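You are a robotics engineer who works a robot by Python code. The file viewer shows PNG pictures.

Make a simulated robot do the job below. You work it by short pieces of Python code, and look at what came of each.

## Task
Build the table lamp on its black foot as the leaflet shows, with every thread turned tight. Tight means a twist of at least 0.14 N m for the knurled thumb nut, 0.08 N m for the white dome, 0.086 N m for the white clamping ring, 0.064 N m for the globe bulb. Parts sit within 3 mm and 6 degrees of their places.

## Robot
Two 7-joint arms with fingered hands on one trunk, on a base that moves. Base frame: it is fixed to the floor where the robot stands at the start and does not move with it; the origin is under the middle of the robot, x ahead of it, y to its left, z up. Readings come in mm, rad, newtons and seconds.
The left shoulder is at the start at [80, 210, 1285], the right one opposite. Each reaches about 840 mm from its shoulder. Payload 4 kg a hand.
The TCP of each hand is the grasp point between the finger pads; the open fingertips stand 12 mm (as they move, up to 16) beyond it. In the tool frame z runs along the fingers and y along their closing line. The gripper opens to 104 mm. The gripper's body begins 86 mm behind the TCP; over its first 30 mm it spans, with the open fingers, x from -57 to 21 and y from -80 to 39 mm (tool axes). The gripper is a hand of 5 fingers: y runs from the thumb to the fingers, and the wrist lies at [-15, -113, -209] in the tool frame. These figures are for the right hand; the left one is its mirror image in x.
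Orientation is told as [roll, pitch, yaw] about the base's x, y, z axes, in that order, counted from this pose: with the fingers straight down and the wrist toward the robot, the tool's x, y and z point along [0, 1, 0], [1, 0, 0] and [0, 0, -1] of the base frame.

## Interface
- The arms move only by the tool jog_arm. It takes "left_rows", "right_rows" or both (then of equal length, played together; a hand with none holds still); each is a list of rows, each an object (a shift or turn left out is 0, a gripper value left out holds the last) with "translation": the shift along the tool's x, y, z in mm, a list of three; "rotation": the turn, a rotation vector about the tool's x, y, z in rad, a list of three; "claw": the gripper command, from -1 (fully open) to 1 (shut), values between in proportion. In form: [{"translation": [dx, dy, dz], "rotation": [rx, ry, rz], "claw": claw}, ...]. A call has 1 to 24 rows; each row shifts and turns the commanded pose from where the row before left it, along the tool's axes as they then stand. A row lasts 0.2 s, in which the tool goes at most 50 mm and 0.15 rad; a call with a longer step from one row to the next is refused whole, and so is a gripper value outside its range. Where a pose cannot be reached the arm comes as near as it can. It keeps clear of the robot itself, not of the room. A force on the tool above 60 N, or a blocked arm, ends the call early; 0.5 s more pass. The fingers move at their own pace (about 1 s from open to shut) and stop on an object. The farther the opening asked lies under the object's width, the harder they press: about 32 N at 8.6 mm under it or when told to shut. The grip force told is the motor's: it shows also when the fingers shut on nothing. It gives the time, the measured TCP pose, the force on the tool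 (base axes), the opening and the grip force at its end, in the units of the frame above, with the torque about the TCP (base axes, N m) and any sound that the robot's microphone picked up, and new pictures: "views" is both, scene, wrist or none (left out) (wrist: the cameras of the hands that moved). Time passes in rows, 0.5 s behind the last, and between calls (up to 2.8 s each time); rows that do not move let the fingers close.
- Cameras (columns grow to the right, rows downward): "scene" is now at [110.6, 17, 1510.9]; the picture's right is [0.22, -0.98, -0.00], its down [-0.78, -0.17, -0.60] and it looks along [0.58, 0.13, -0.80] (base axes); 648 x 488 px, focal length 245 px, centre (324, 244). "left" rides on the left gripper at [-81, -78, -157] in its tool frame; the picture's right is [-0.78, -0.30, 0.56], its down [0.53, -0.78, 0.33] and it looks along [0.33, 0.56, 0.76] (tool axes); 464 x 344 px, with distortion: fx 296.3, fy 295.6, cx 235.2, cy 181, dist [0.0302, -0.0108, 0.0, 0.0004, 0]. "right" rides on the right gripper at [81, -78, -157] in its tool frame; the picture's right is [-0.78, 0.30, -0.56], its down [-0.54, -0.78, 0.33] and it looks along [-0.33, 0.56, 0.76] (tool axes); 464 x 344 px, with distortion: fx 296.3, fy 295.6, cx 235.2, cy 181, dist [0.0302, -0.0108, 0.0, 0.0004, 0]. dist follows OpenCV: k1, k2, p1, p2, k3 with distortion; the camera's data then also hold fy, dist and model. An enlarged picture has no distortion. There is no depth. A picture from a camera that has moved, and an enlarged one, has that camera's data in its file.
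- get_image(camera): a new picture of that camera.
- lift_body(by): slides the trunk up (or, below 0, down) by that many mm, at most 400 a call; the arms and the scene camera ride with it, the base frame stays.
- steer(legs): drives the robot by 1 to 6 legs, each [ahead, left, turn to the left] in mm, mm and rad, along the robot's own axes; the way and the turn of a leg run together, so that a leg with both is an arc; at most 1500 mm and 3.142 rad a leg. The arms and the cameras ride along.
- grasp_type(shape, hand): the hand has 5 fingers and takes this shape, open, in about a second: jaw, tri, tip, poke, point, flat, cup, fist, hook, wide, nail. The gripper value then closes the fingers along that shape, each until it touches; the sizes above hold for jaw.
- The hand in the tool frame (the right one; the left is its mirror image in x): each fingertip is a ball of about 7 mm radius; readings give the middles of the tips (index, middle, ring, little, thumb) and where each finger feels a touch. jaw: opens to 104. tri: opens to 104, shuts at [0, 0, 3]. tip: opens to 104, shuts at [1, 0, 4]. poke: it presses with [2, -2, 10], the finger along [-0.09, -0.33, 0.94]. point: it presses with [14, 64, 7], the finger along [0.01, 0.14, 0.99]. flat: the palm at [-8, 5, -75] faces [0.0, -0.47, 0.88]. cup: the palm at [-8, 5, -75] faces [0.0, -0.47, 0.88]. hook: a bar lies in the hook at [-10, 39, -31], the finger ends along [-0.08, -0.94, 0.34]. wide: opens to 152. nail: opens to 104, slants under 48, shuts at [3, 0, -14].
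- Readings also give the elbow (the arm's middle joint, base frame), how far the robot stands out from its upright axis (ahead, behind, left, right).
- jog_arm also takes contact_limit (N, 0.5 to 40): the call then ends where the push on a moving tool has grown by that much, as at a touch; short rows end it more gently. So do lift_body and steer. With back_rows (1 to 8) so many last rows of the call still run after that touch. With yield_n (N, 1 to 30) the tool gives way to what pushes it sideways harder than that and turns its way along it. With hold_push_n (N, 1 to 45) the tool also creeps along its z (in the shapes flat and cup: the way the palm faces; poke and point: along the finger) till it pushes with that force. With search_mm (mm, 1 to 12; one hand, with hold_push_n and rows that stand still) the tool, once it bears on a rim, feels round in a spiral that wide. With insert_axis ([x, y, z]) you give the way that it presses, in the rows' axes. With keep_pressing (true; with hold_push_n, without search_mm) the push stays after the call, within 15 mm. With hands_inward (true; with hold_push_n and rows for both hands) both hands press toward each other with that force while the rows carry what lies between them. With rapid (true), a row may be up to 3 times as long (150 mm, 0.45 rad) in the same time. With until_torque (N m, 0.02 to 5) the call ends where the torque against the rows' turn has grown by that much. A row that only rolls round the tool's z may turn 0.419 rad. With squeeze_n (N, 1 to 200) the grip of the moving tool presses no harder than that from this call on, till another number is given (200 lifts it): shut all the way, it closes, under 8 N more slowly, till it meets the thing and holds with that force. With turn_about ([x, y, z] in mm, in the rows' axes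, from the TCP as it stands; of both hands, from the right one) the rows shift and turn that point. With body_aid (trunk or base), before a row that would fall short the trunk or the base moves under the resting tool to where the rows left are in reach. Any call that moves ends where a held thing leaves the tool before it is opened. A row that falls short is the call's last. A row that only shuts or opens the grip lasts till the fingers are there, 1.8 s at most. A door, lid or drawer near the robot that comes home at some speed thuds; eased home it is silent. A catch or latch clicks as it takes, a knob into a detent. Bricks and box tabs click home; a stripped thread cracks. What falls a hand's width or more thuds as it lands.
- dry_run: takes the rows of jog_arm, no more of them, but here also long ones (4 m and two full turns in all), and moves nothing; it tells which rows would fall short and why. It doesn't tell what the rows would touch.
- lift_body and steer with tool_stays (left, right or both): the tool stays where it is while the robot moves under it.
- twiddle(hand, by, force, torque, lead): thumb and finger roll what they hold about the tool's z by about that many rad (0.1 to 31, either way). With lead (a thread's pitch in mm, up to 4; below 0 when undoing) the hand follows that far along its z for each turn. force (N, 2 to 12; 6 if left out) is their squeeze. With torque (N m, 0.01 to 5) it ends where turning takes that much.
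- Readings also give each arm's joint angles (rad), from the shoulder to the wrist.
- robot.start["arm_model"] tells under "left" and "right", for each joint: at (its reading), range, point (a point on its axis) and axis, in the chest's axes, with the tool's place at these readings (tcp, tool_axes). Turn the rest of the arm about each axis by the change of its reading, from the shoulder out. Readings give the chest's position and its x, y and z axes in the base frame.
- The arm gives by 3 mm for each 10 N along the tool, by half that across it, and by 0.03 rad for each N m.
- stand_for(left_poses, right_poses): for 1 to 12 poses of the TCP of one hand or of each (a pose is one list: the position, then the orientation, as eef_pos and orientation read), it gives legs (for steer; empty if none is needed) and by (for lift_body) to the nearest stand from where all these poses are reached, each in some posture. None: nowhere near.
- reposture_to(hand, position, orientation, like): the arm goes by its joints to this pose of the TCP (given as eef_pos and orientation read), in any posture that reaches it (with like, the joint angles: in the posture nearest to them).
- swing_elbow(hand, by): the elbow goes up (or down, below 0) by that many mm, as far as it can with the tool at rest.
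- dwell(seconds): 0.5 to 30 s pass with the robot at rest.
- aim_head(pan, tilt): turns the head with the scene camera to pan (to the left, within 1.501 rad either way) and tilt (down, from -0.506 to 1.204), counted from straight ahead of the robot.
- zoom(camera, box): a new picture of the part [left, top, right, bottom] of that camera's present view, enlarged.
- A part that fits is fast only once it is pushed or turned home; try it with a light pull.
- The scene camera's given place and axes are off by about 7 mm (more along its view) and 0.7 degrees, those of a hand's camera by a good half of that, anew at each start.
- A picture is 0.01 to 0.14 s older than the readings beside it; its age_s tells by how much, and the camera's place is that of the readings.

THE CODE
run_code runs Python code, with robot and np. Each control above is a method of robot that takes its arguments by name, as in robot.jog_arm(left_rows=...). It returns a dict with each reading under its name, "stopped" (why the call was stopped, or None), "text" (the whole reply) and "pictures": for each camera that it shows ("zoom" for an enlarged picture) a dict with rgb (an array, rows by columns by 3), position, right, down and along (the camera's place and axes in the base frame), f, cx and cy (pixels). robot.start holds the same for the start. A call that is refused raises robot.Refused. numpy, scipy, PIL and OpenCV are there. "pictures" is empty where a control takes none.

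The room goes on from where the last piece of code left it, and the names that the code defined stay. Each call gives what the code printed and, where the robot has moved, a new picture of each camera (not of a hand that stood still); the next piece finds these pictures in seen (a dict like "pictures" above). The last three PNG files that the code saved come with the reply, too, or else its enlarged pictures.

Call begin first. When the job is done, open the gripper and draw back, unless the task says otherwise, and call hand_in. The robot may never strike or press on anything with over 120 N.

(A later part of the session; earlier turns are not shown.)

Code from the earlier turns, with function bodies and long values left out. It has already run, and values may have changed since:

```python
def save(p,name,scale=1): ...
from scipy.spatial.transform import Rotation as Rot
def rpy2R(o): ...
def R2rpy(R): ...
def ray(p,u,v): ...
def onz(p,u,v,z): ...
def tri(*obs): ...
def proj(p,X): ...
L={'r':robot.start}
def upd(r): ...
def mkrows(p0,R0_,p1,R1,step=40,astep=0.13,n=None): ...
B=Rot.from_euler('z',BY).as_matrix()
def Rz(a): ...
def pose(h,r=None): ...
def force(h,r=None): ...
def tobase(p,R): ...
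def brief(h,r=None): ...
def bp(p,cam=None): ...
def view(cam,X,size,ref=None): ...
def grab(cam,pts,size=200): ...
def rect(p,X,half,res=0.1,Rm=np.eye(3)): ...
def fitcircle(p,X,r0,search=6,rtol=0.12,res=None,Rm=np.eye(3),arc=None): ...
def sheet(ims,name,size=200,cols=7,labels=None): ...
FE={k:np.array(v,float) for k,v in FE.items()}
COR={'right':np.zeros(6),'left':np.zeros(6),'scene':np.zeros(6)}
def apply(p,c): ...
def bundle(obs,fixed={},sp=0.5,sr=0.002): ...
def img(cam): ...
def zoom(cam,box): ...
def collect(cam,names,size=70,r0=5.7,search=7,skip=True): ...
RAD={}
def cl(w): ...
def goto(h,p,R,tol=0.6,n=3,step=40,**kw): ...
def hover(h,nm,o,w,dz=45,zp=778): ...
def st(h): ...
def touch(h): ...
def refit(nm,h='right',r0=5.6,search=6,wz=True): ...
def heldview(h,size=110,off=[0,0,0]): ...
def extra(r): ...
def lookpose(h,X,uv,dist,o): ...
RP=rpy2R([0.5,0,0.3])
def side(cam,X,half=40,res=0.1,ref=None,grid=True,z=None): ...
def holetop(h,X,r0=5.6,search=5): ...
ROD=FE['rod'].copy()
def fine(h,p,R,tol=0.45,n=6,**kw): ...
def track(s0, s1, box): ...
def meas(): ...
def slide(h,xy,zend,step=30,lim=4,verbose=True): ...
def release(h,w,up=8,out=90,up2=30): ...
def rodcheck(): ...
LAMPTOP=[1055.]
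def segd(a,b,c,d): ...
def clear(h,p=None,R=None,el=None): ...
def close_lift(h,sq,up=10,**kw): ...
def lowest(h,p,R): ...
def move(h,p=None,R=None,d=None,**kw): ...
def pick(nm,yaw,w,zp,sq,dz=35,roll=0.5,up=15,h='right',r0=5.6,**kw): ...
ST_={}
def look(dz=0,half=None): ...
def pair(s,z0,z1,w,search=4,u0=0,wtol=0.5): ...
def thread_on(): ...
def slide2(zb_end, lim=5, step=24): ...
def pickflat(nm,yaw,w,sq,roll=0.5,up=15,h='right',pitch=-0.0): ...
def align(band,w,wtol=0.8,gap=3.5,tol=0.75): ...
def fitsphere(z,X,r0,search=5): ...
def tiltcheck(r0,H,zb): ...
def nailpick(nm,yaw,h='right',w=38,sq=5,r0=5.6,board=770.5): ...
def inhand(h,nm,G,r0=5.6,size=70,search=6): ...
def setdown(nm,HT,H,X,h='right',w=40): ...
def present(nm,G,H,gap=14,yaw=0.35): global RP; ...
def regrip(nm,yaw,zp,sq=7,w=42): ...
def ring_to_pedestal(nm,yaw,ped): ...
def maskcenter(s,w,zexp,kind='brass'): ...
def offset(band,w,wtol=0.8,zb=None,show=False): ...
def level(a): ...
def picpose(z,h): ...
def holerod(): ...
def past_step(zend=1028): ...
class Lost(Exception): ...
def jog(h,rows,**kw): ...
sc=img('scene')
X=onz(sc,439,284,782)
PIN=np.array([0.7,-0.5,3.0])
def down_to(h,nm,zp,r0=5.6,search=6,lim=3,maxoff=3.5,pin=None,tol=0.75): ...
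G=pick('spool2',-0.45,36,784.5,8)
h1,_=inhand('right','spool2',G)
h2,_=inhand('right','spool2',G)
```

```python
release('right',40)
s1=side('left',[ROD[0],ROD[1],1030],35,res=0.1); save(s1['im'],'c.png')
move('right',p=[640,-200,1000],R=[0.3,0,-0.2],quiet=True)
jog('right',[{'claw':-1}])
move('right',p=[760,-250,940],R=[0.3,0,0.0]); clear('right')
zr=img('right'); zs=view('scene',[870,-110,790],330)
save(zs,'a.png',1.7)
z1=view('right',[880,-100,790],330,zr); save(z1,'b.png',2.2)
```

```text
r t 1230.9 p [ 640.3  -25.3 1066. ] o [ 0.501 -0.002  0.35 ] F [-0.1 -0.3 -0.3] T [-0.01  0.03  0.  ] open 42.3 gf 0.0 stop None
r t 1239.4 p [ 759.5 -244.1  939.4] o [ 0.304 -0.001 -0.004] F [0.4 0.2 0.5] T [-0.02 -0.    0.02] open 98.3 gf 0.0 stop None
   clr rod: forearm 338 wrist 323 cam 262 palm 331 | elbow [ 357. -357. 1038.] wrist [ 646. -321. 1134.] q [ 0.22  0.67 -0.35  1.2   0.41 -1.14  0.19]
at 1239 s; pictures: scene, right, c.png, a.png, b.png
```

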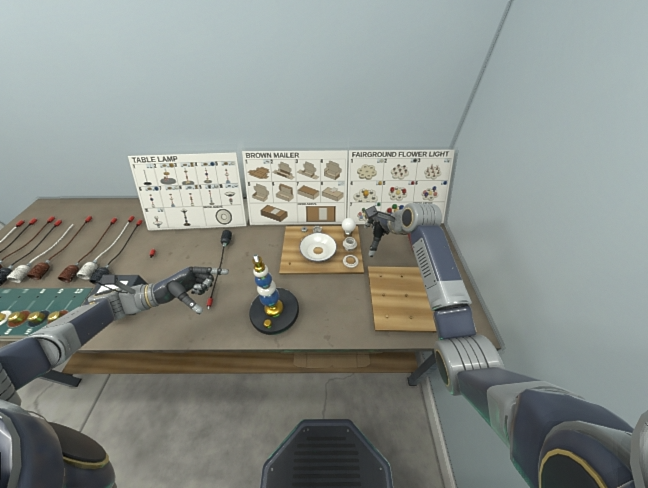

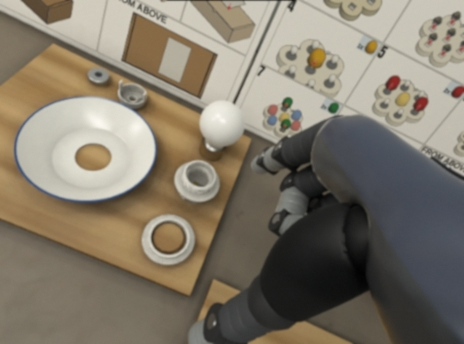

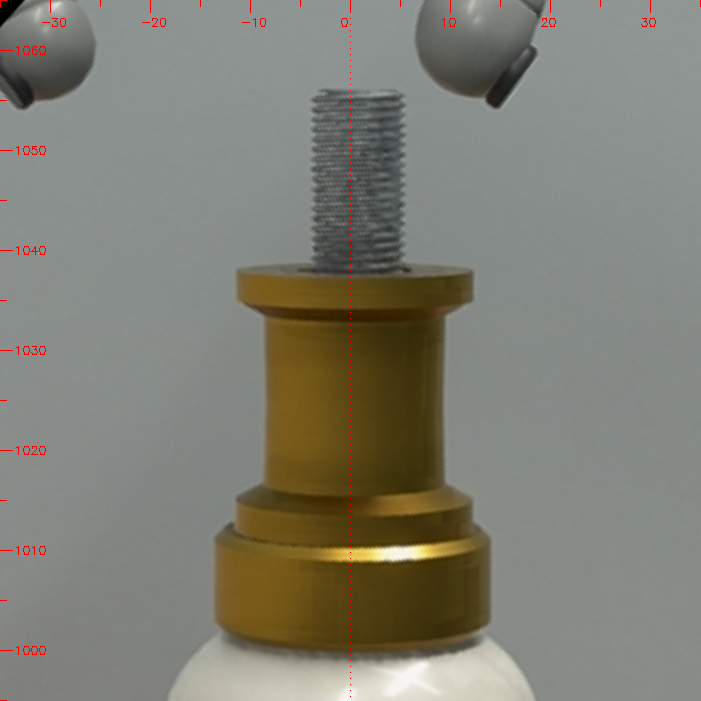

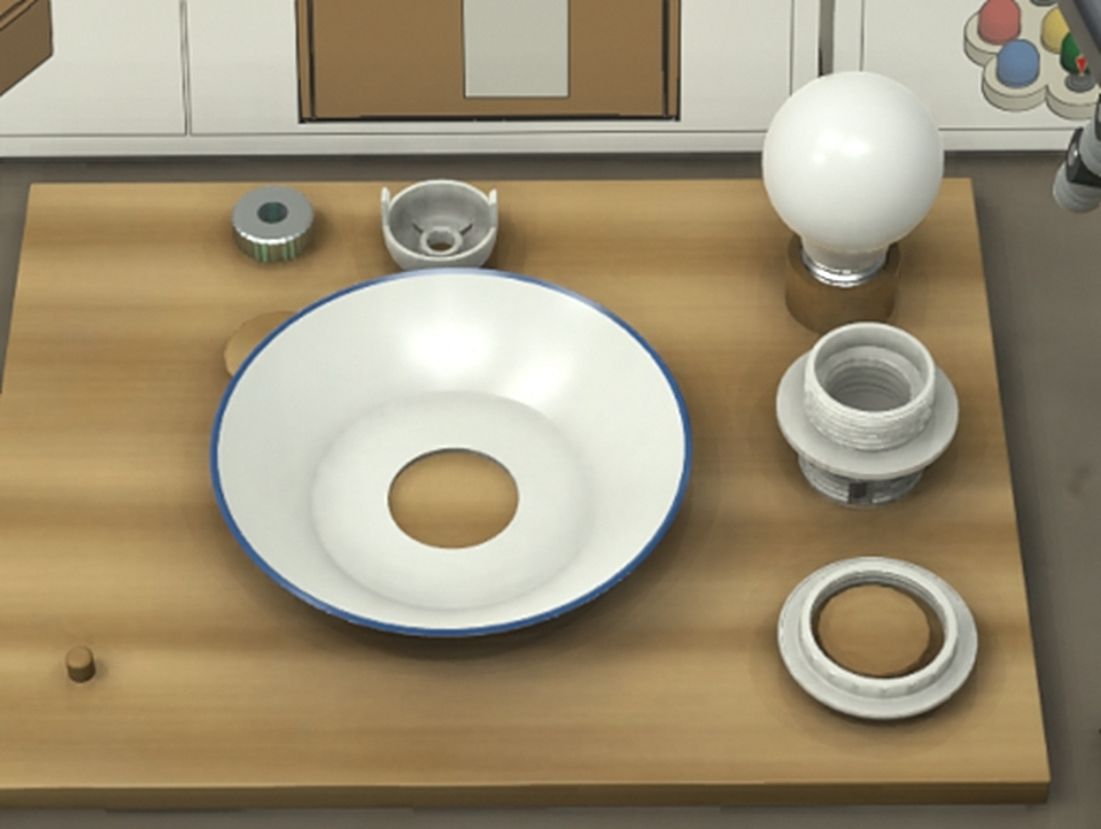

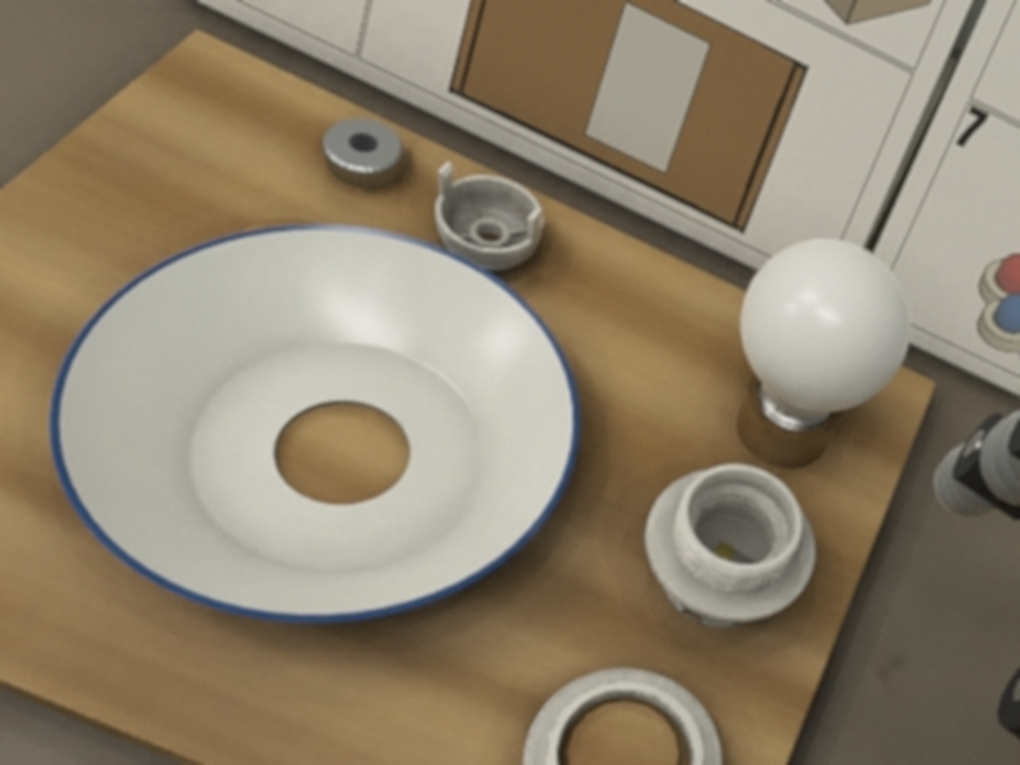

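```python
k1,k2=1.7,2.2
for nm,a,b in [('nut',(272,212),(363,143)),('boss',(440,241),(489,232)),('tabL',(385,189),(445,167)),('tabR',(493,191),(535,210)),('shadehole',(453,498),(342,452)),('shell',(870,369),(738,515)),('bulb',(853,160),(824,324)),('leafA',(300,122),(451,90)),('leafB',(679,119),(743,229)),('cornerL',(30,184),(196,31)),('cornerR',(971,179),(935,383))]:
    X,e=tri((zs,a[0]/k1,a[1]/k1),(z1,b[0]/k2,b[1]/k2)); print(nm,X.round(1),e); FE[nm]=X
def fit2(nm,X,r0,cams=('scene','right'),search=6,rtol=0.1,size=None,it=2):
    X=np.array(X,float); zz={c:view(c,X,size or max(80,r0*4.2)) for c in cams}
    for i in range(it):
        fs=[fitcircle(zz[c],X,r0,search=search,rtol=rtol) for c in cams]
        X,e=tri(*[(f['p'],*f['uv']) for f in fs]); search=3
    print(nm,X.round(1),e,'r',[round(f['r'],2) for f in fs],'sc',[round(f['score'],2) for f in fs]); FE[nm]=X; return [f['vis'] for f in fs]
V=[]
V+=fit2('nut',FE['nut'],4.7)
V+=fit2('nutO',FE['nut'],13)
V+=fit2('dome',FE['boss']+[0,0,12],17.5)
V+=fit2('shadehole',FE['shadehole'],20.3)
V+=fit2('shaderim',FE['shadehole']+[0,0,30],70,search=10)
V+=fit2('shell',FE['shell'],18)
V+=fit2('flange',FE['shell']-[0,0,18],27)
V+=fit2('cring',onz(zs,878/k1,625/k1,790),19.5)
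sheet(V,'a.png',size=170,cols=8)
```

```text
nut [968.1 -21.8 778.2] [0.7, 0.7]
boss [958.  -75.9 774.2] [0.5, 0.5]
tabL [958.3 -59.2 796.9] [1.2, 1.2]
tabR [957.2 -93.3 797. ] [0.7, 0.7]
shadehole [852.6 -80.5 771.8] [0.7, 0.7]
shell [ 864.9 -203.6  814.1] [0.2, 0.2]
bulb [ 934.4 -202.9  831.3] [0.4, 0.4]
leafA [1018.9  -28.5  770.2] [0.2, 0.2]
leafB [1015.7 -155.2  772.6] [0.1, 0.1]
cornerL [992.8  59.8 767.8] [0.9, 0.9]
cornerR [ 988.  -250.5  769.3] [0.4, 0.4]
nut [967.9 -21.9 778.4] [0.6, 0.6] r [np.float64(4.93), np.float64(4.97)] sc [0.95, 0.98]
nutO [968.1 -21.8 777.5] [0.5, 0.5] r [np.float64(13.24), np.float64(13.25)] sc [0.86, 0.86]
dome [958.  -76.2 784.2] [0.5, 0.5] r [np.float64(16.6), np.float64(18.16)] sc [0.91, 0.93]
shadehole [853.2 -80.5 771.3] [0.6, 0.6] r [np.float64(19.78), np.float64(19.77)] sc [1.0, 1.0]
shaderim [853.5 -80.5 796.8] [0.6, 0.6] r [np.float64(68.88), np.float64(68.86)] sc [1.0, 1.0]
shell [ 867.1 -204.6  811.4] [0.5, 0.5] r [np.float64(16.76), np.float64(16.71)] sc [0.98, 0.99]
flange [ 867.5 -204.7  794.3] [0.5, 0.5] r [np.float64(27.19), np.float64(27.31)] sc [0.95, 0.98]
cring [ 793.5 -202.6  784.4] [0.6, 0.6] r [np.float64(19.53), np.float64(19.42)] sc [0.99, 1.0]
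at 1239 s; pictures: a.png
```

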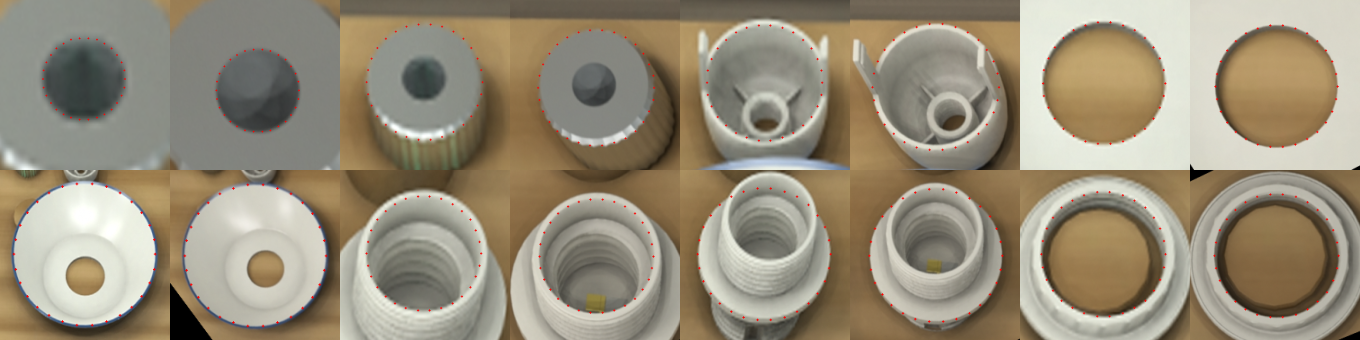

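```python
print(ST_, RAD, COR.keys() if hasattr(COR,'keys') else COR)
s=img('scene'); save(s,'s.png',2)
```

```text
{'HT': array([ 6.448, -2.962, -7.482]), 'H': 26, 'nm': 'spool2', 's': {'im': array([[[  0,   0,   0],
        [  0,   0,   0],
        [  0,   0,   0],
        ...,
        [165, 172, 170],
        [165, 172, 170],
        [165, 172, 170]],

       [[  0,   0,   0],
        [  0,   0,   0],
        [  0,   0,   0],
        ...,
        [166, 173, 171],
        [166, 173, 171],
        [165, 172, 170]],

       [[  0,   0,   0],
        [  0,   0,   0],
        [  0,   0,   0],
        ...,
        [166, 173, 171],
        [165, 173, 171],
        [165, 172, 170]],

       ...,

       [[152, 158, 155],
        [152, 157, 155],
        [152, 157, 154],
        ...,
        [153, 160, 156],
        [153, 160, 156],
        [154, 160, 156]],

       [[153, 158, 155],
        [152, 157, 155],
        [152, 157, 154],
        ...,
        [153, 159, 155],
        [153, 159, 155],
        [154, 160, 156]],

       [[153, 158, 155],
        [152, 157, 155],
        [152, 157, 154],
        ...,
        [153, 159, 156],
        [153, 159, 155],
        [153, 159, 155]]], shape=(813, 813, 3), dtype=uint8), 'raw': array([[[  0,   0,   0],
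        [  0,   0,   0],
        [  0,   0,   0],
        ...,
        [165, 172, 170],
        [165, 172, 170],
        [165, 172, 170]],

       [[  0,   0,   0],
        [  0,   0,   0],
        [  0,   0,   0],
        ...,
        [166, 173, 171],
        [166, 173, 171],
        [165, 172, 170]],

       [[  0,   0,   0],
        [  0,   0,   0],
        [  0,   0,   0],
        ...,
        [166, 173, 171],
        [165, 173, 171],
        [165, 172, 170]],

       ...,

       [[152, 158, 155],
        [152, 157, 155],
        [152, 157, 154],
        ...,
        [153, 160, 156],
        [153, 160, 156],
        [154, 160, 156]],

       [[153, 158, 155],
        [152, 157, 155],
        [152, 157, 154],
        ...,
        [153, 159, 155],
        [153, 159, 155],
        [154, 160, 156]],

       [[153, 158, 155],
        [152, 157, 155],
        [152, 157, 154],
        ...,
        [153, 159, 156],
        [153, 159, 155],
        [153, 159, 155]]], shape=(813, 813, 3), dtype=uint8), 'n': 406, 'res': 0.08, 'e': array([-0.973, -0.231,  0.   ]), 'X': array([ 605.969,   62.437, 1073.   ]), 'p': {'position': array([ 539.378,  343.529, 1055.761]), 'right': array([-0.472, -0.524,  0.709]), 'down': array([-0.822, -0.03 , -0.569]), 'along': array([ 0.32 , -0.851, -0.417]), 'f': 967.0, 'cx': -255.5, 'cy': 388.3, 'age_s': 0.036, 'rgb': array([[[153, 160, 158],
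        [153, 161, 158],
        [153, 161, 158],
        ...,
        [ 30,  32,  31],
        [ 30,  32,  31],
        [ 30,  31,  30]],

       [[152, 160, 158],
        [152, 160, 157],
        [151, 159, 156],
        ...,
        [ 30,  33,  32],
        [ 28,  31,  30],
        [ 30,  32,  31]],

       [[153, 160, 158],
        [152, 159, 157],
        [152, 160, 157],
        ...,
        [ 30,  32,  32],
        [ 29,  32,  31],
        [ 30,  33,  31]],

       ...,

       [[202, 196, 181],
        [192, 188, 173],
        [187, 183, 168],
        ...,
        [164, 172, 169],
        [164, 173, 169],
        [165, 174, 171]],

       [[208, 202, 186],
        [197, 192, 177],
        [194, 189, 175],
        ...,
        [164, 172, 169],
        [165, 174, 170],
        [165, 174, 171]],

       [[211, 206, 191],
        [200, 195, 181],
        [196, 191, 177],
        ...,
        [164, 171, 169],
        [165, 172, 170],
        [165, 172, 171]]], shape=(348, 464, 3), dtype=uint8), 'cam': 'left', 'tool': (array([570.009, 186.674, 960.4  ]), array([[ 0.035,  0.954, -0.297],
       [ 0.115, -0.299, -0.947],
       [-0.993, -0.001, -0.121]])), 'raw': {'position': array([ 541.079,  349.562, 1061.4  ]), 'right': array([-0.477, -0.528,  0.703]), 'down': array([-0.82 , -0.021, -0.572]), 'along': array([ 0.317, -0.849, -0.423]), 'f': 967.0, 'cx': -255.5, 'cy': 388.3, 'age_s': 0.036, 'rgb': array([[[153, 160, 158],
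        [153, 161, 158],
        [153, 161, 158],
        ...,
        [ 30,  32,  31],
        [ 30,  32,  31],
        [ 30,  31,  30]],

       [[152, 160, 158],
        [152, 160, 157],
        [151, 159, 156],
        ...,
        [ 30,  33,  32],
        [ 28,  31,  30],
        [ 30,  32,  31]],

       [[153, 160, 158],
        [152, 159, 157],
        [152, 160, 157],
        ...,
        [ 30,  32,  32],
        [ 29,  32,  31],
        [ 30,  33,  31]],

       ...,

       [[202, 196, 181],
        [192, 188, 173],
        [187, 183, 168],
        ...,
        [164, 172, 169],
        [164, 173, 169],
        [165, 174, 171]],

       [[208, 202, 186],
        [197, 192, 177],
        [194, 189, 175],
        ...,
        [164, 172, 169],
        [165, 174, 170],
        [165, 174, 171]],

       [[211, 206, 191],
        [200, 195, 181],
        [196, 191, 177],
        ...,
        [164, 171, 169],
        [165, 172, 170],
        [165, 172, 171]]], shape=(348, 464, 3), dtype=uint8), 'cam': 'left', 'tool': (array([570.009, 186.674, 960.4  ]), array([[ 0.035,  0.954, -0.297],
       [ 0.115, -0.299, -0.947],
       [-0.993, -0.001, -0.121]]))}}}, 'dz': 0, 'stack': 1012, 'last': array([ 0.214, -0.035])} {'rod': 3.4, 'knob': 9.6, 'stud': 2.8} dict_keys(['right', 'left', 'scene'])
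at 1239 s; pictures: s.png
```

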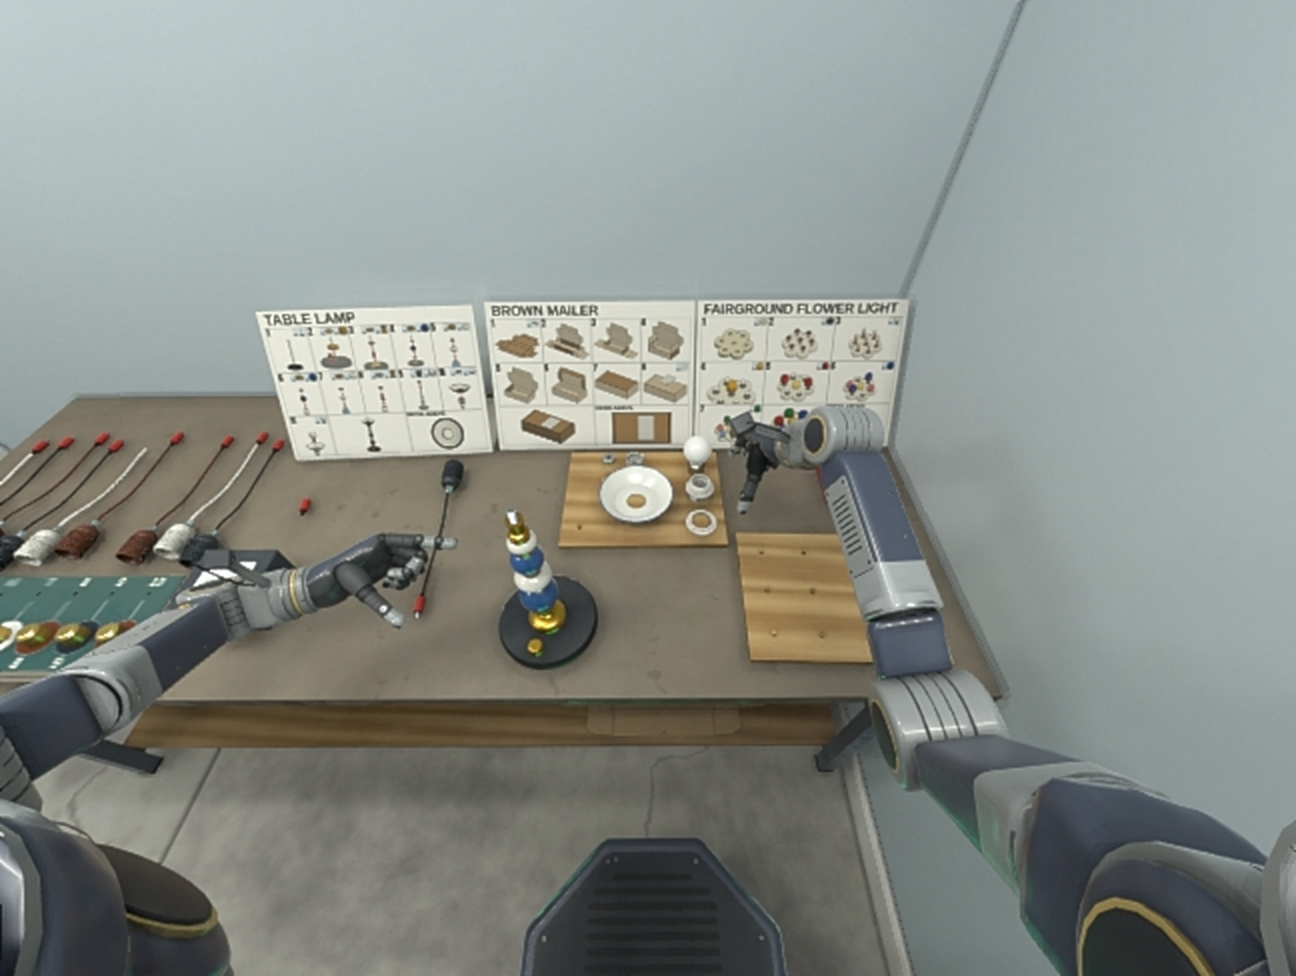

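```python
ST_.pop('s',None)
```

```text
at 1239 s; pictures: none, as the robot has not moved
```

```python
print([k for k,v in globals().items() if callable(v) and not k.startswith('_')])
import json
am=robot.start['arm_model']; print(json.dumps(am['right']))
ref=img('scene')
z=view('scene',(FE['nut']+FE['dome'])/2,150,ref); save(z,'a.png',1.5)
z=zoom('scene',[170,180,245,215]); save(z,'b.png',1.5)
```

```text
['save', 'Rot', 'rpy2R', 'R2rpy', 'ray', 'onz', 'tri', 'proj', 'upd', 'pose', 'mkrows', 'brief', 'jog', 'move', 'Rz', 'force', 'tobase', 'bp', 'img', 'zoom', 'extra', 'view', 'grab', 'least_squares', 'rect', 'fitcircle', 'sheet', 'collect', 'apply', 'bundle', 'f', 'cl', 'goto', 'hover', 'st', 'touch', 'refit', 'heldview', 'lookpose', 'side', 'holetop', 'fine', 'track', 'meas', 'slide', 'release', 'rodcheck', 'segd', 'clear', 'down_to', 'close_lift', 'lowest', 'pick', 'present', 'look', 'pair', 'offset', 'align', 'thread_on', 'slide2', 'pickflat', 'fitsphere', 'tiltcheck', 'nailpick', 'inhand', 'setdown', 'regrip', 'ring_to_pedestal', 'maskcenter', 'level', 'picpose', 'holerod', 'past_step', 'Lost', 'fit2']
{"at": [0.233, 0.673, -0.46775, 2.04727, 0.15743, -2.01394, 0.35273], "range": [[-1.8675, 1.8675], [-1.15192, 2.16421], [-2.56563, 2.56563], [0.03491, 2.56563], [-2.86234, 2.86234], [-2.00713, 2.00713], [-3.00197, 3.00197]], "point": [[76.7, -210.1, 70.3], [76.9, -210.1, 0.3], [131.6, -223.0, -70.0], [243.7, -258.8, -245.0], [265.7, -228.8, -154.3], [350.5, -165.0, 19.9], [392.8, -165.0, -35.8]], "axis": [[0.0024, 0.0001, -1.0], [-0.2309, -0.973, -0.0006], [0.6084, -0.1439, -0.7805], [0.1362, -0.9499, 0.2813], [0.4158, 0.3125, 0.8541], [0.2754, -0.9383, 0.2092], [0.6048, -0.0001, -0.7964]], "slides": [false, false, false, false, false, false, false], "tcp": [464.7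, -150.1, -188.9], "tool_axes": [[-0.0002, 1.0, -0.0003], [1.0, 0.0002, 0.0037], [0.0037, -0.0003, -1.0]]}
at 1239 s; pictures: a.png, b.png
```

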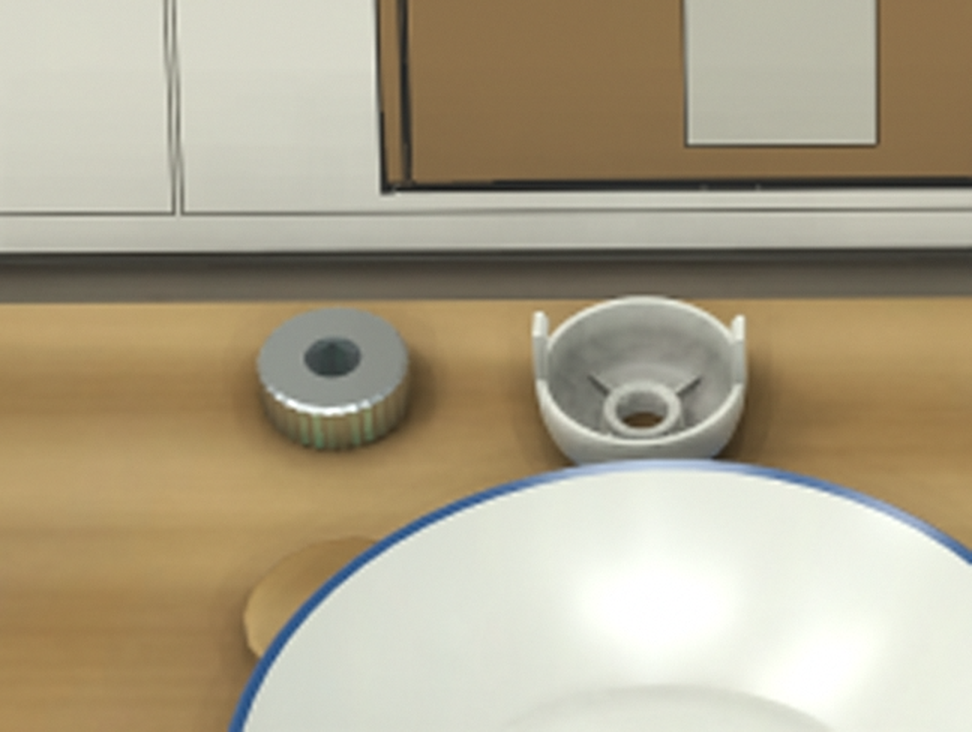

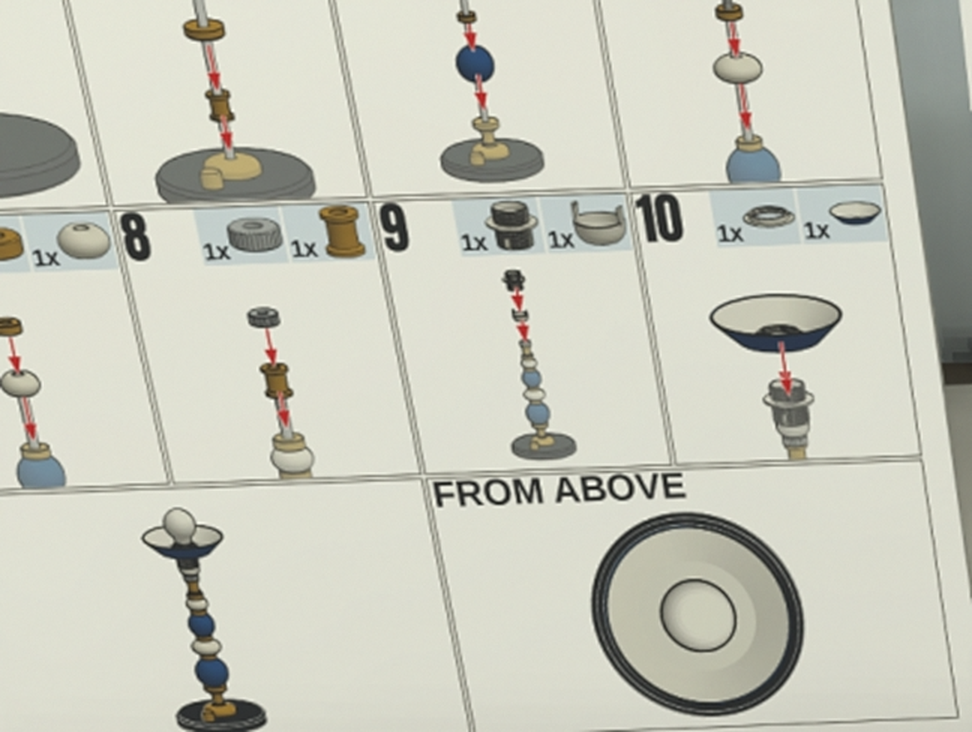

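```python
def fk(h,q):
    m=am[h]; Rm=np.eye(3); t=np.zeros(3); pts=[]; axs=[]
    for i in range(7):
        a=np.array(m['axis'][i]); c=np.array(m['point'][i]); pts.append(Rm@c+t); axs.append(Rm@a)
        Q=Rot.from_rotvec(a/np.linalg.norm(a)*(q[i]-m['at'][i])).as_matrix()
        t=t+Rm@(c-Q@c); Rm=Rm@Q
    return Rm@np.array(m['tcp'])+t, Rm@np.array(m['tool_axes']).T, np.array(pts), np.array(axs)
def chest(r=None):
    r=r or L['r']; return B.T@np.array(r['chest position']), B.T@np.array(r['chest axes']).T
c,Rc=chest()
for h in ('right','left'):
    p,R,pts,_=fk(h,L['r'][h+'_joint angles']); print(h,(c+Rc@p).round(1),pose(h)[0].round(1),R2rpy(Rc@R).round(3),(c+pts@Rc.T).round(0).tolist(), (B.T@np.array(L['r'][h+'_elbow'])).round(0))
def ik(h,p,R,st,q0=None,w=0.02):
    # st: x,y,heading,z (bench frame)
    c=np.array([st[0],st[1],st[3]]); Rc=Rz(st[2]); pl=Rc.T@(np.array(p)-c); Rl=Rc.T@R
    rg=np.array(am[h]['range']); q=np.array(q0 if q0 is not None else L['r'][h+'_joint angles'],float); mid=rg.mean(1); hw=(rg[:,1]-rg[:,0])/2
    for it in range(60):
        pp,RR,pts,ax=fk(h,q); e=np.r_[(pl-pp)/300,Rot.from_matrix(Rl@RR.T).as_rotvec()]
        J=np.vstack([np.cross(ax,pp-pts).T/300,ax.T]); Ji=J.T@np.linalg.inv(J@J.T+1e-3*np.eye(6))
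        dq=Ji@e+(np.eye(7)-Ji@J)@(-0.3*((q-mid)/hw)**3); dq*=min(1,0.3/np.abs(dq).max()); q=np.clip(q+dq,rg[:,0]+0.02,rg[:,1]-0.02)
    pp,RR,pts,ax=fk(h,q); err=np.linalg.norm(pl-pp)+300*Rot.from_matrix(Rl@RR.T).magnitude()
    return q,err,c+pts@Rc.T
print(Rz(0.3).round(2))
for st in [(160,-20,0.6,1135),(160,-60,0.7,1135),(170,-20,0.5,1100),(150,-20,0.8,1135),(160,30,0.5,1135)]:
    print(st)
    for nm,p,o in [('nut',[968,-22,765],[0,0,-0.8]),('nut',[968,-22,765],[0,0,-0.6]),('nutup',[968,-22,860],[0,0,-0.8]),('dome',[958,-76,775],[0,0,-0.6]),('bulb',[934,-203,835],[0,0,0])]:
        q,e,P=ik('right',p,rpy2R(o),st); print('  ',nm,o,'err %.1f'%e,q.round(2),'el',P[3].round(0),'clr %.0f'%(segd(P[3],P[5],np.array([606,62,780.]),np.array([606,62,1056.]))-55))
    for y in (0,0.5,1.0,1.5):
        q,e,P=ik('right',[606,62,1050],rpy2R([0,0,y]),(*st[:3],1285)); print('   rod',y,'err %.1f'%e,q.round(2),'el',P[3].round(0))
```

```text
right [ 758.2 -245.7  940.3] [ 759.5 -244.1  939.4] [ 0.302 -0.004 -0.004] [[195.0, -310.0, 1357.0], [195.0, -310.0, 1287.0], [250.0, -323.0, 1216.0], [361.0, -356.0, 1040.0], [447.0, -343.0, 1083.0], [644.0, -322.0, 1135.0], [686.0, -305.0, 1082.0]] [ 357. -357. 1038.]
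left [569.2 187.3 962.4] [570.3 186.5 960.4] [-1.449 -0.002 -0.302] [[199.0, 110.0, 1356.0], [199.0, 110.0, 1286.0], [231.0, 183.0, 1245.0], [292.0, 365.0, 1156.0], [370.0, 370.0, 1098.0], [523.0, 421.0, 973.0], [547.0, 356.0, 966.0]] [ 291.  364. 1156.]
[[ 0.96 -0.3   0.  ]
 [ 0.3   0.96  0.  ]
 [ 0.    0.    1.  ]]
(160, -20, 0.6, 1135)
   nut [0, 0, -0.8] err 0.7 [ 0.25  1.2  -0.09  0.19 -0.55 -1.18  1.35] el [ 599.  -59. 1009.] clr 56
   nut [0, 0, -0.6] err 0.2 [ 0.27  1.07  0.    0.44 -0.56 -1.15  1.07] el [581. -68. 973.] clr 60
   nutup [0, 0, -0.8] err 0.2 [ 0.21  1.23  0.17  0.45 -0.75 -1.39  1.14] el [ 596.  -41. 1017.] clr 40
   dome [0, 0, -0.6] err 0.0 [ 0.31  0.95  0.15  0.7  -0.6  -1.2   0.87] el [563. -80. 944.] clr 77
   bulb [0, 0, 0] err 0.0 [ 0.7   0.84  0.08  1.09  0.05 -1.29 -0.17] el [ 551. -169.  920.] clr 183
   rod 0 err 0.1 [-1.13  0.6   0.96  2.15 -0.91 -1.76  0.2 ] el [ 301.    5. 1031.]
   rod 0.5 err 0.2 [ 0.26  0.36 -0.4   2.24 -0.02 -1.94  0.25] el [ 428. -128.  998.]
   rod 1.0 err 0.1 [ 1.16  0.87 -1.29  2.18  0.85 -1.53  0.3 ] el [ 524. -287. 1089.]
   rod 1.5 err 0.1 [ 1.22  1.05 -1.33  2.01  1.33 -1.35 -0.25] el [ 542. -316. 1133.]
(160, -60, 0.7, 1135)
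   nut [0, 0, -0.8] err 0.5 [ 0.3   1.17 -0.01  0.25 -0.63 -1.23  1.36] el [ 602.  -68. 1000.] clr 63
   nut [0, 0, -0.6] err 0.1 [ 0.31  1.04  0.08  0.48 -0.63 -1.18  1.08] el [584. -74. 967.] clr 65
   nutup [0, 0, -0.8] err 0.1 [ 0.24  1.22  0.26  0.49 -0.83 -1.42  1.15] el [ 598.  -44. 1013.] clr 43
   dome [0, 0, -0.6] err 0.0 [ 0.32  0.92  0.25  0.75 -0.68 -1.22  0.88] el [564. -83. 940.] clr 79
   bulb [0, 0, 0] err 0.0 [ 0.68  0.8   0.21  1.17 -0.05 -1.32 -0.19] el [ 556. -163.  913.] clr 175
   rod 0 err 0.1 [-1.21  0.74  1.11  2.12 -1.05 -1.63  0.19] el [ 273.    8. 1058.]
   rod 0.5 err 0.2 [ 0.08  0.35 -0.2   2.22 -0.14 -1.95  0.24] el [ 426. -124.  997.]
   rod 1.0 err 0.1 [ 1.11  0.76 -1.19  2.18  0.73 -1.63  0.3 ] el [ 532. -268. 1064.]
   rod 1.5 err 0.1 [ 1.24  1.03 -1.32  2.02  1.26 -1.36 -0.17] el [ 564. -318. 1128.]
(170, -20, 0.5, 1100)
   nut [0, 0, -0.8] err 0.8 [ 0.13  1.27 -0.13  0.16 -0.5  -1.24  1.34] el [601. -68. 994.] clr 63
   nut [0, 0, -0.6] err 0.2 [ 0.15  1.13 -0.02  0.43 -0.54 -1.22  1.06] el [585. -77. 955.] clr 68
   nutup [0, 0, -0.8] err 0.3 [ 0.1   1.33  0.08  0.37 -0.67 -1.44  1.17] el [ 602.  -55. 1010.] clr 54
   dome [0, 0, -0.6] err 0.0 [ 0.18  1.01  0.14  0.7  -0.6  -1.27  0.87] el [568. -88. 924.] clr 84
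   bulb [0, 0, 0] err 0.1 [ 0.69  0.9  -0.16  1.11  0.16 -1.36 -0.03] el [ 557. -212.  899.] clr 220
   rod 0 err 0.1 [-1.17  0.59  0.86  2.09 -0.9  -1.77  0.26] el [ 308.  -13. 1029.]
   rod 0.5 err 0.2 [ 0.17  0.4  -0.47  2.19 -0.01 -1.93  0.31] el [ 438. -143. 1003.]
   rod 1.0 err 0.1 [ 1.03  1.05 -1.39  2.14  0.91 -1.4   0.44] el [ 551. -314. 1132.]
   rod 1.5 err 0.0 [ 1.05  1.09 -1.34  1.97  1.32 -1.31 -0.21] el [ 552. -322. 1142.]
(150, -20, 0.8, 1135)
   nut [0, 0, -0.8] err 0.1 [ 0.44  1.04  0.24  0.5  -0.79 -1.23  1.16] el [586. -20. 966.] clr 20
   nut [0, 0, -0.6] err 0.1 [ 0.45  0.95  0.24  0.66 -0.69 -1.17  0.9 ] el [572. -27. 946.] clr 26
   nutup [0, 0, -0.8] err 0.1 [ 0.35  1.14  0.46  0.68 -0.95 -1.38  0.96] el [590.  12. 994.] clr -7
   dome [0, 0, -0.6] err 0.0 [ 0.47  0.88  0.37  0.84 -0.69 -1.18  0.71] el [560. -34. 931.] clr 39
   bulb [0, 0, 0] err 0.0 [ 0.77  0.87  0.49  1.12 -0.13 -1.31 -0.42] el [572. -94. 929.] clr 105
   rod 0 err 0.3 [-0.96  0.52  1.03  2.29 -0.85 -1.8   0.13] el [ 312.   24. 1020.]
   rod 0.5 err 0.2 [ 0.42  0.26 -0.22  2.35 -0.01 -1.97  0.1 ] el [410. -93. 991.]
   rod 1.0 err 0.2 [ 1.07  0.38 -0.66  2.27  0.6  -1.91 -0.17] el [ 446. -148. 1001.]
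   rod 1.5 err 0.1 [ 1.51  0.83 -1.19  2.09  1.26 -1.59 -0.37] el [ 506. -266. 1077.]
(160, 30, 0.5, 1135)
   nut [0, 0, -0.8] err 0.9 [ 0.22  1.23 -0.17  0.13 -0.48 -1.12  1.32] el [ 595.  -44. 1017.] clr 42
   nut [0, 0, -0.6] err 0.2 [ 0.25  1.09 -0.07  0.4  -0.49 -1.11  1.03] el [577. -54. 979.] clr 49
   nutup [0, 0, -0.8] err 0.2 [ 0.19  1.24  0.09  0.42 -0.66 -1.36  1.11] el [ 592.  -30. 1021.] clr 31
   dome [0, 0, -0.6] err 0.1 [ 0.31  0.97  0.05  0.64 -0.52 -1.16  0.85] el [561. -71. 951.] clr 69
   bulb [0, 0, 0] err 0.0 [ 0.72  0.9  -0.04  0.98  0.15 -1.25 -0.19] el [ 546. -167.  934.] clr 181
   rod 0 err 0.1 [-0.92  0.45  0.72  2.21 -0.71 -1.87  0.21] el [ 333.    0. 1009.]
   rod 0.5 err 0.2 [ 0.5   0.37 -0.6   2.27  0.13 -1.93  0.23] el [ 423. -129. 1000.]
   rod 1.0 err 0.1 [ 1.23  0.93 -1.33  2.18  0.97 -1.46  0.22] el [ 493. -290. 1103.]
   rod 1.5 err 0.1 [ 1.23  1.06 -1.33  1.99  1.41 -1.37 -0.36] el [ 509. -306. 1136.]
at 1239 s; pictures: none, as the robot has not moved
```

```python
move('left',p=[500,270,1010],step=25)
r=upd(robot.steer(legs=[[0,0,0.72]],tool_stays='right')); extra(r); print(r['stopped'],r['robot x, y, heading'],r['stands out']); brief('right'); brief('left')
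r=upd(robot.aim_head(pan=-0.72,tilt=1.1)); save(r['pictures']['scene'],'s.png',1.5); clear('right'); print(chest()[0])
```

```text
l t 1240.9 p [ 499.2  269.8 1009.1] o [-1.449  0.001 -0.303] F [ 0.1 -0.2  0. ] T [-0.01 -0.   -0.02] open 98.7 gf 0.0 stop None
None [145.9, -40.9, 1.168] [449.0, 270.0, 654.0, 609.0]
r t 1247.3 p [ 764.9 -226.   938.6] o [ 0.302 -0.005  0.032] F [0.3 0.3 0.2] T [ 0.   -0.02  0.  ] open 98.3 gf 0.1 stop None
l t 1247.3 p [ 144.7  430.1 1008.9] o [-1.447  0.001  0.445] F [-0.   0.9  0.1] T [ 0.04  0.01 -0.01] open 98.7 gf 0.1 stop None
   clr rod: forearm 282 wrist 310 cam 249 palm 317 | elbow [ 397. -225.  998.] wrist [ 654. -307. 1133.] q [ 1.02  0.35  0.04  1.63  0.44 -1.42 -0.19]
[ 117.97   -97.559 1286.2  ]
at 1249 s; pictures: scene, right, left, s.png
```

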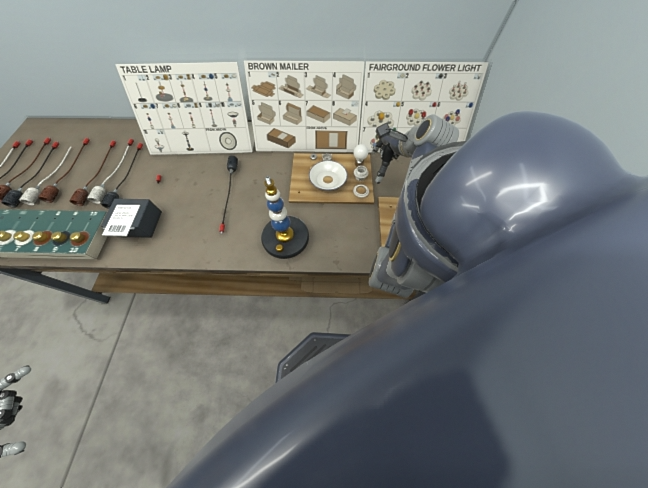

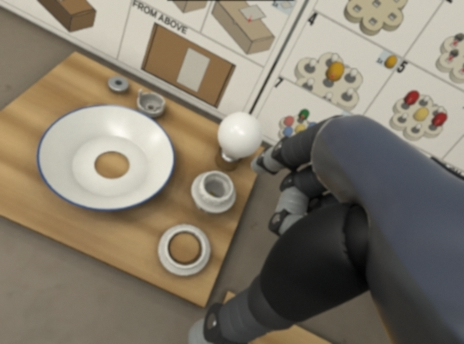

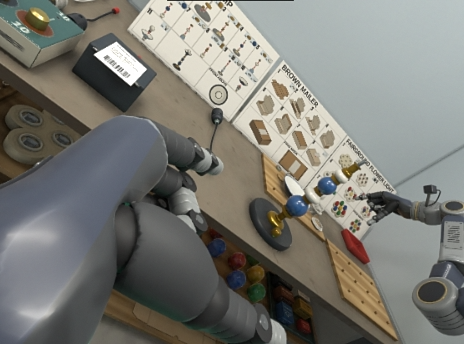

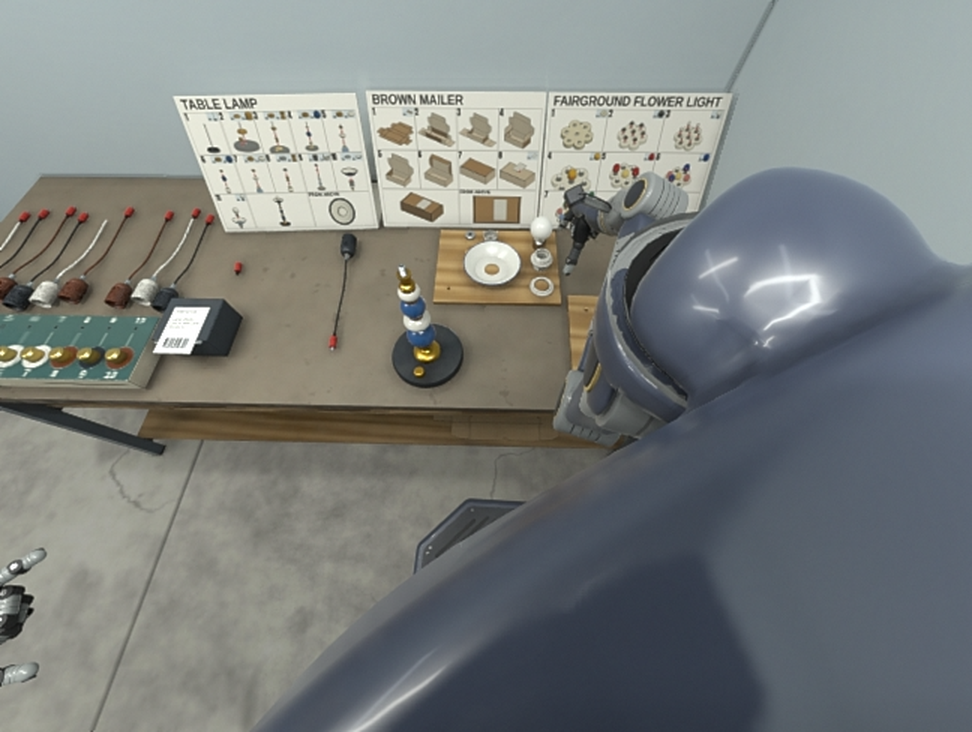

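```python
r=upd(robot.steer(legs=[[60,-6,0]],tool_stays='right',contact_limit=5)); extra(r); print(r['stopped'],r['robot x, y, heading'],r['stands out']); brief('right'); print(chest()[0])
r=upd(robot.aim_head(pan=-0.6,tilt=0.85))
RAD.update(nut=4.9,shadehole=19.8,cring=19.5,shell=16.7,dome=17.4)
for cam in ('scene','right'):
    for f in collect(cam,['rod','nut','shadehole','cring','shell','knob'],search=14,size=110): print(cam,f['name'],(f['X']-FE[f['name']]).round(1),round(f['r'],1),round(f['score'],2))
```

```text
None [174.4, 11.3, 1.174] [446.0, 270.0, 654.0, 603.0]
r t 1251.1 p [ 765.4 -225.7  940.6] o [ 0.302 -0.003  0.034] F [-0.6 -0.3 -0.3] T [-0.02 -0.01  0.  ] open 98.3 gf 0.0 stop None
[ 165.621  -61.545 1286.   ]
scene rod [-0.2 -0.6  0. ] 3.2 0.96
scene nut [ 0.5 -0.4  0. ] 4.9 0.93
scene shadehole [ 0.4 -0.2  0. ] 19.8 1.0
scene cring [0.1 0.1 0. ] 19.5 0.99
scene shell [ 0.2 -0.1  0. ] 16.8 0.98
scene knob [-12.1   6.9   0. ] 8.3 0.2
right nut [1.1 2.7 0. ] 5.0 0.97
right shadehole [0.3 2.1 0. ] 19.9 1.0
right cring [0.4 1.2 0. ] 19.5 1.0
right shell [0.8 1.3 0. ] 16.8 0.99
at 1252 s; pictures: scene, left, 2115_zoom.png, 2116_zoom.png, 2117_zoom.png
```

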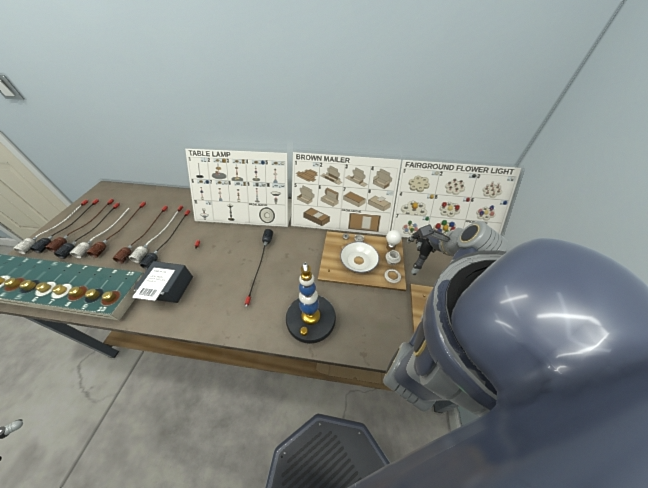

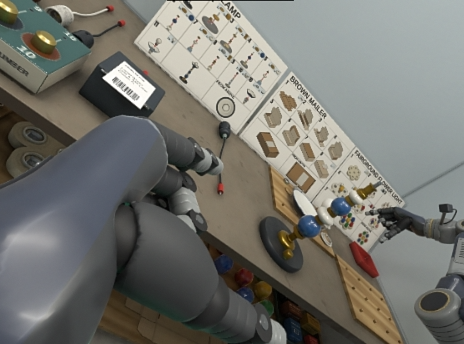

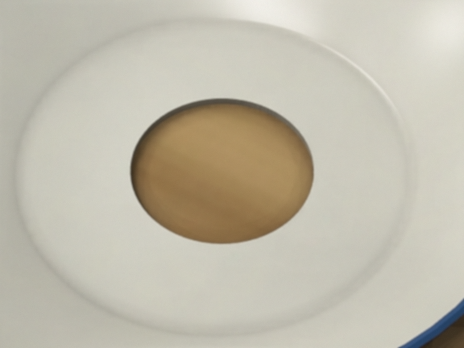

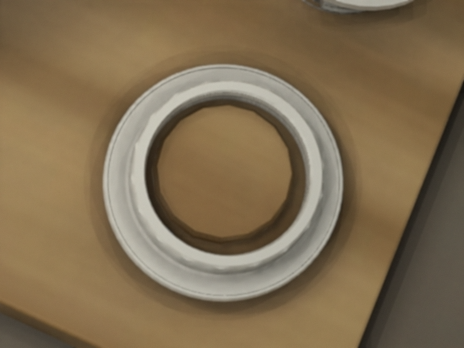

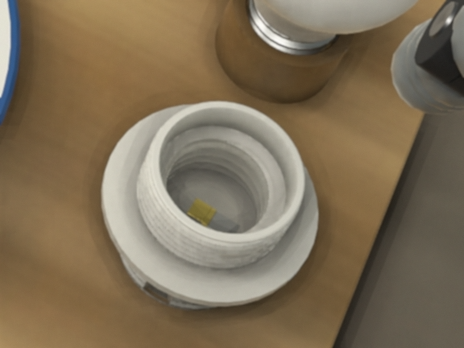

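```python
upd(robot.grasp_type(shape='nail',hand='right')); jog('right',[{'claw':cl(38)}])
move('right',p=[810,-190,920],R=[0,0,-0.2],step=25); clear('right')
r=upd(robot.lift_body(by=-140,tool_stays='right')); extra(r); brief('right'); clear('right'); print(LAMPTOP)
p,R=pose('right'); Rt=rpy2R([0,0,-0.7]); tg=np.array([968,-22,766.])
rows=mkrows(p,R,[968,-22,850],Rt,n=4)+mkrows([968,-22,850],Rt,tg,Rt,n=2)
print(robot.dry_run(right_rows=rows)['text'])
move('right',p=[880,-110,890],R=[0,0,-0.5],step=25); clear('right'); touch('right')
```

```text
r t 1255.9 p [ 809.8 -186.8  920.4] o [-0.003 -0.005 -0.202] F [-0.2  0.7  0.1] T [-0.03 -0.02  0.  ] open 40.4 gf 0.0 stop None
   clr rod: forearm 185 wrist 212 cam 176 palm 235 | elbow [ 428. -174.  991.] wrist [ 695. -178. 1129.] q [ 0.86  0.27 -0.08  1.71 -0.08 -1.34  0.16]
r t 1258.6 p [ 809.  -188.3  920.1] o [ 0.001 -0.003 -0.2  ] F [-0.4 -0.1  0.5] T [0. 0. 0.] open 40.4 gf 0.0 stop None
   clr rod: forearm 189 wrist 214 cam 177 palm 237 | elbow [ 513. -183.  885.] wrist [ 695. -181. 1129.] q [ 0.86  0.59 -0.07  1.86 -0.06 -1.8   0.13]
[1055.0]
every row is in reach
right fingertips at the last pose, as now bent (base frame): [[914.0, 377.0, 780.0], [882.0, 375.0, 813.0], [875.0, 361.0, 821.0], [871.0, 350.0, 828.0], [862.0, 391.0, 781.0]]
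r t 1260.2 p [ 882.4 -110.3  888.9] o [-0.005  0.001 -0.497] F [-0.1  0.2 -0.2] T [ 0.   -0.02  0.02] open 40.4 gf 0.1 stop None
   clr rod: forearm 123 wrist 165 cam 216 palm 208 | elbow [ 549. -143.  912.] wrist [ 777.  -69. 1098.] q [ 0.61  0.74 -0.14  1.45 -0.34 -1.68  0.63]
   touch None tips [1.0, 25.7, -14.2] [0.8, -28.2, -15.3]
at 1260 s; pictures: scene, right, left
```

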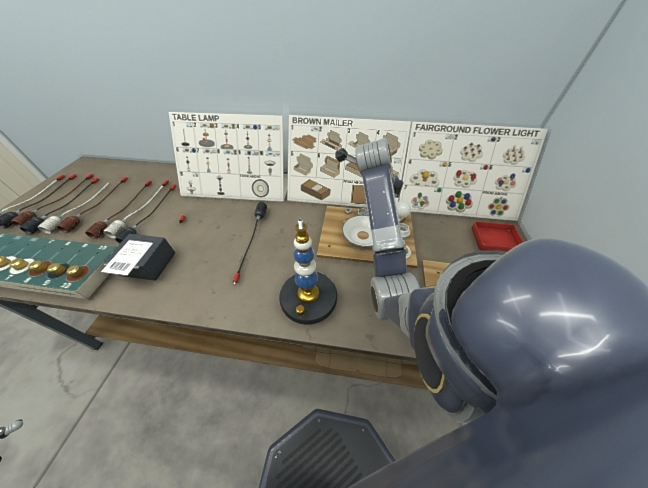

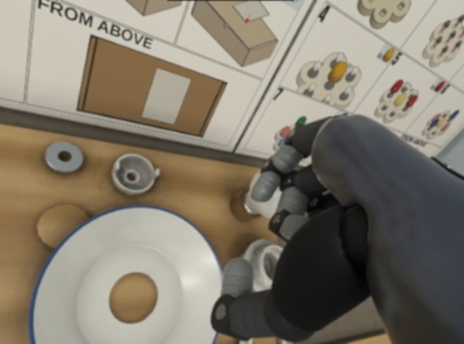

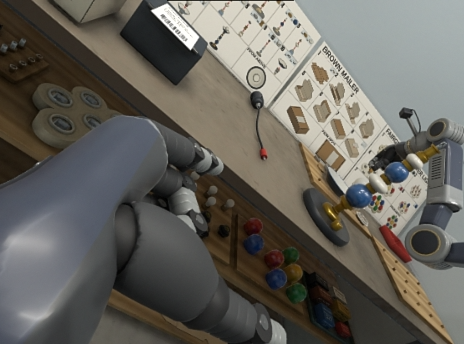

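```python
ref=img('left'); print(ref['position'].round(0))
for uv,o in [((120,110),[-1.45,0,0.3]),((150,120),[-1.2,0,0.3]),((150,120),[-1.3,0,0.2]),((150,120),[-1.3,0,0.5])]:
    p,R,cam,d=lookpose('left',[968,-22,790],uv,600,o); q,e,P=ik('left',p,R,(165.6,-61.5,0.744,1146)); print(o,p.round(0),cam.round(0),d.round(2),'err %.1f'%e,q.round(2),P[3].round(0),P[5].round(0))
p,R=pose('right'); s=side('left',p+[0,0,25],70,res=0.2); save(s['im'],'a.png',1.3); print(s['e'],p)
```

```text
[ 65. 558. 965.]
[-1.45, 0, 0.3] [569. -63. 999.] [ 455.   49. 1094.] [ 0.85 -0.12 -0.51] err 0.0 [-0.22  0.38 -0.81  1.77  0.74 -0.59  1.1 ] [158. 207. 863.] [ 399.  103. 1009.]
[-1.2, 0, 0.3] [ 584.  -60. 1006.] [ 478.   26. 1133.] [ 0.82 -0.08 -0.57] err 0.0 [-0.31  0.57 -0.76  1.77  0.57 -0.89  1.25] [210. 222. 886.] [ 416.   98. 1068.]
[-1.3, 0, 0.2] [577.  -1. 997.] [ 478.  107. 1112.] [ 0.82 -0.22 -0.54] err 0.1 [ 0.14  0.69 -1.12  1.71  1.14 -0.67  0.96] [182. 298. 909.] [ 425.  178. 1039.]
[-1.3, 0, 0.5] [ 589. -117.  997.] [ 462.  -43. 1112.] [ 0.84  0.04 -0.54] err 0.1 [-0.81  0.42 -0.43  1.74 -0.03 -0.78  1.61] [187. 146. 865.] [ 390.    9. 1039.]
[-0.633 -0.774  0.   ] [ 882.448 -110.309  888.9  ]
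at 1260 s; pictures: a.png
```

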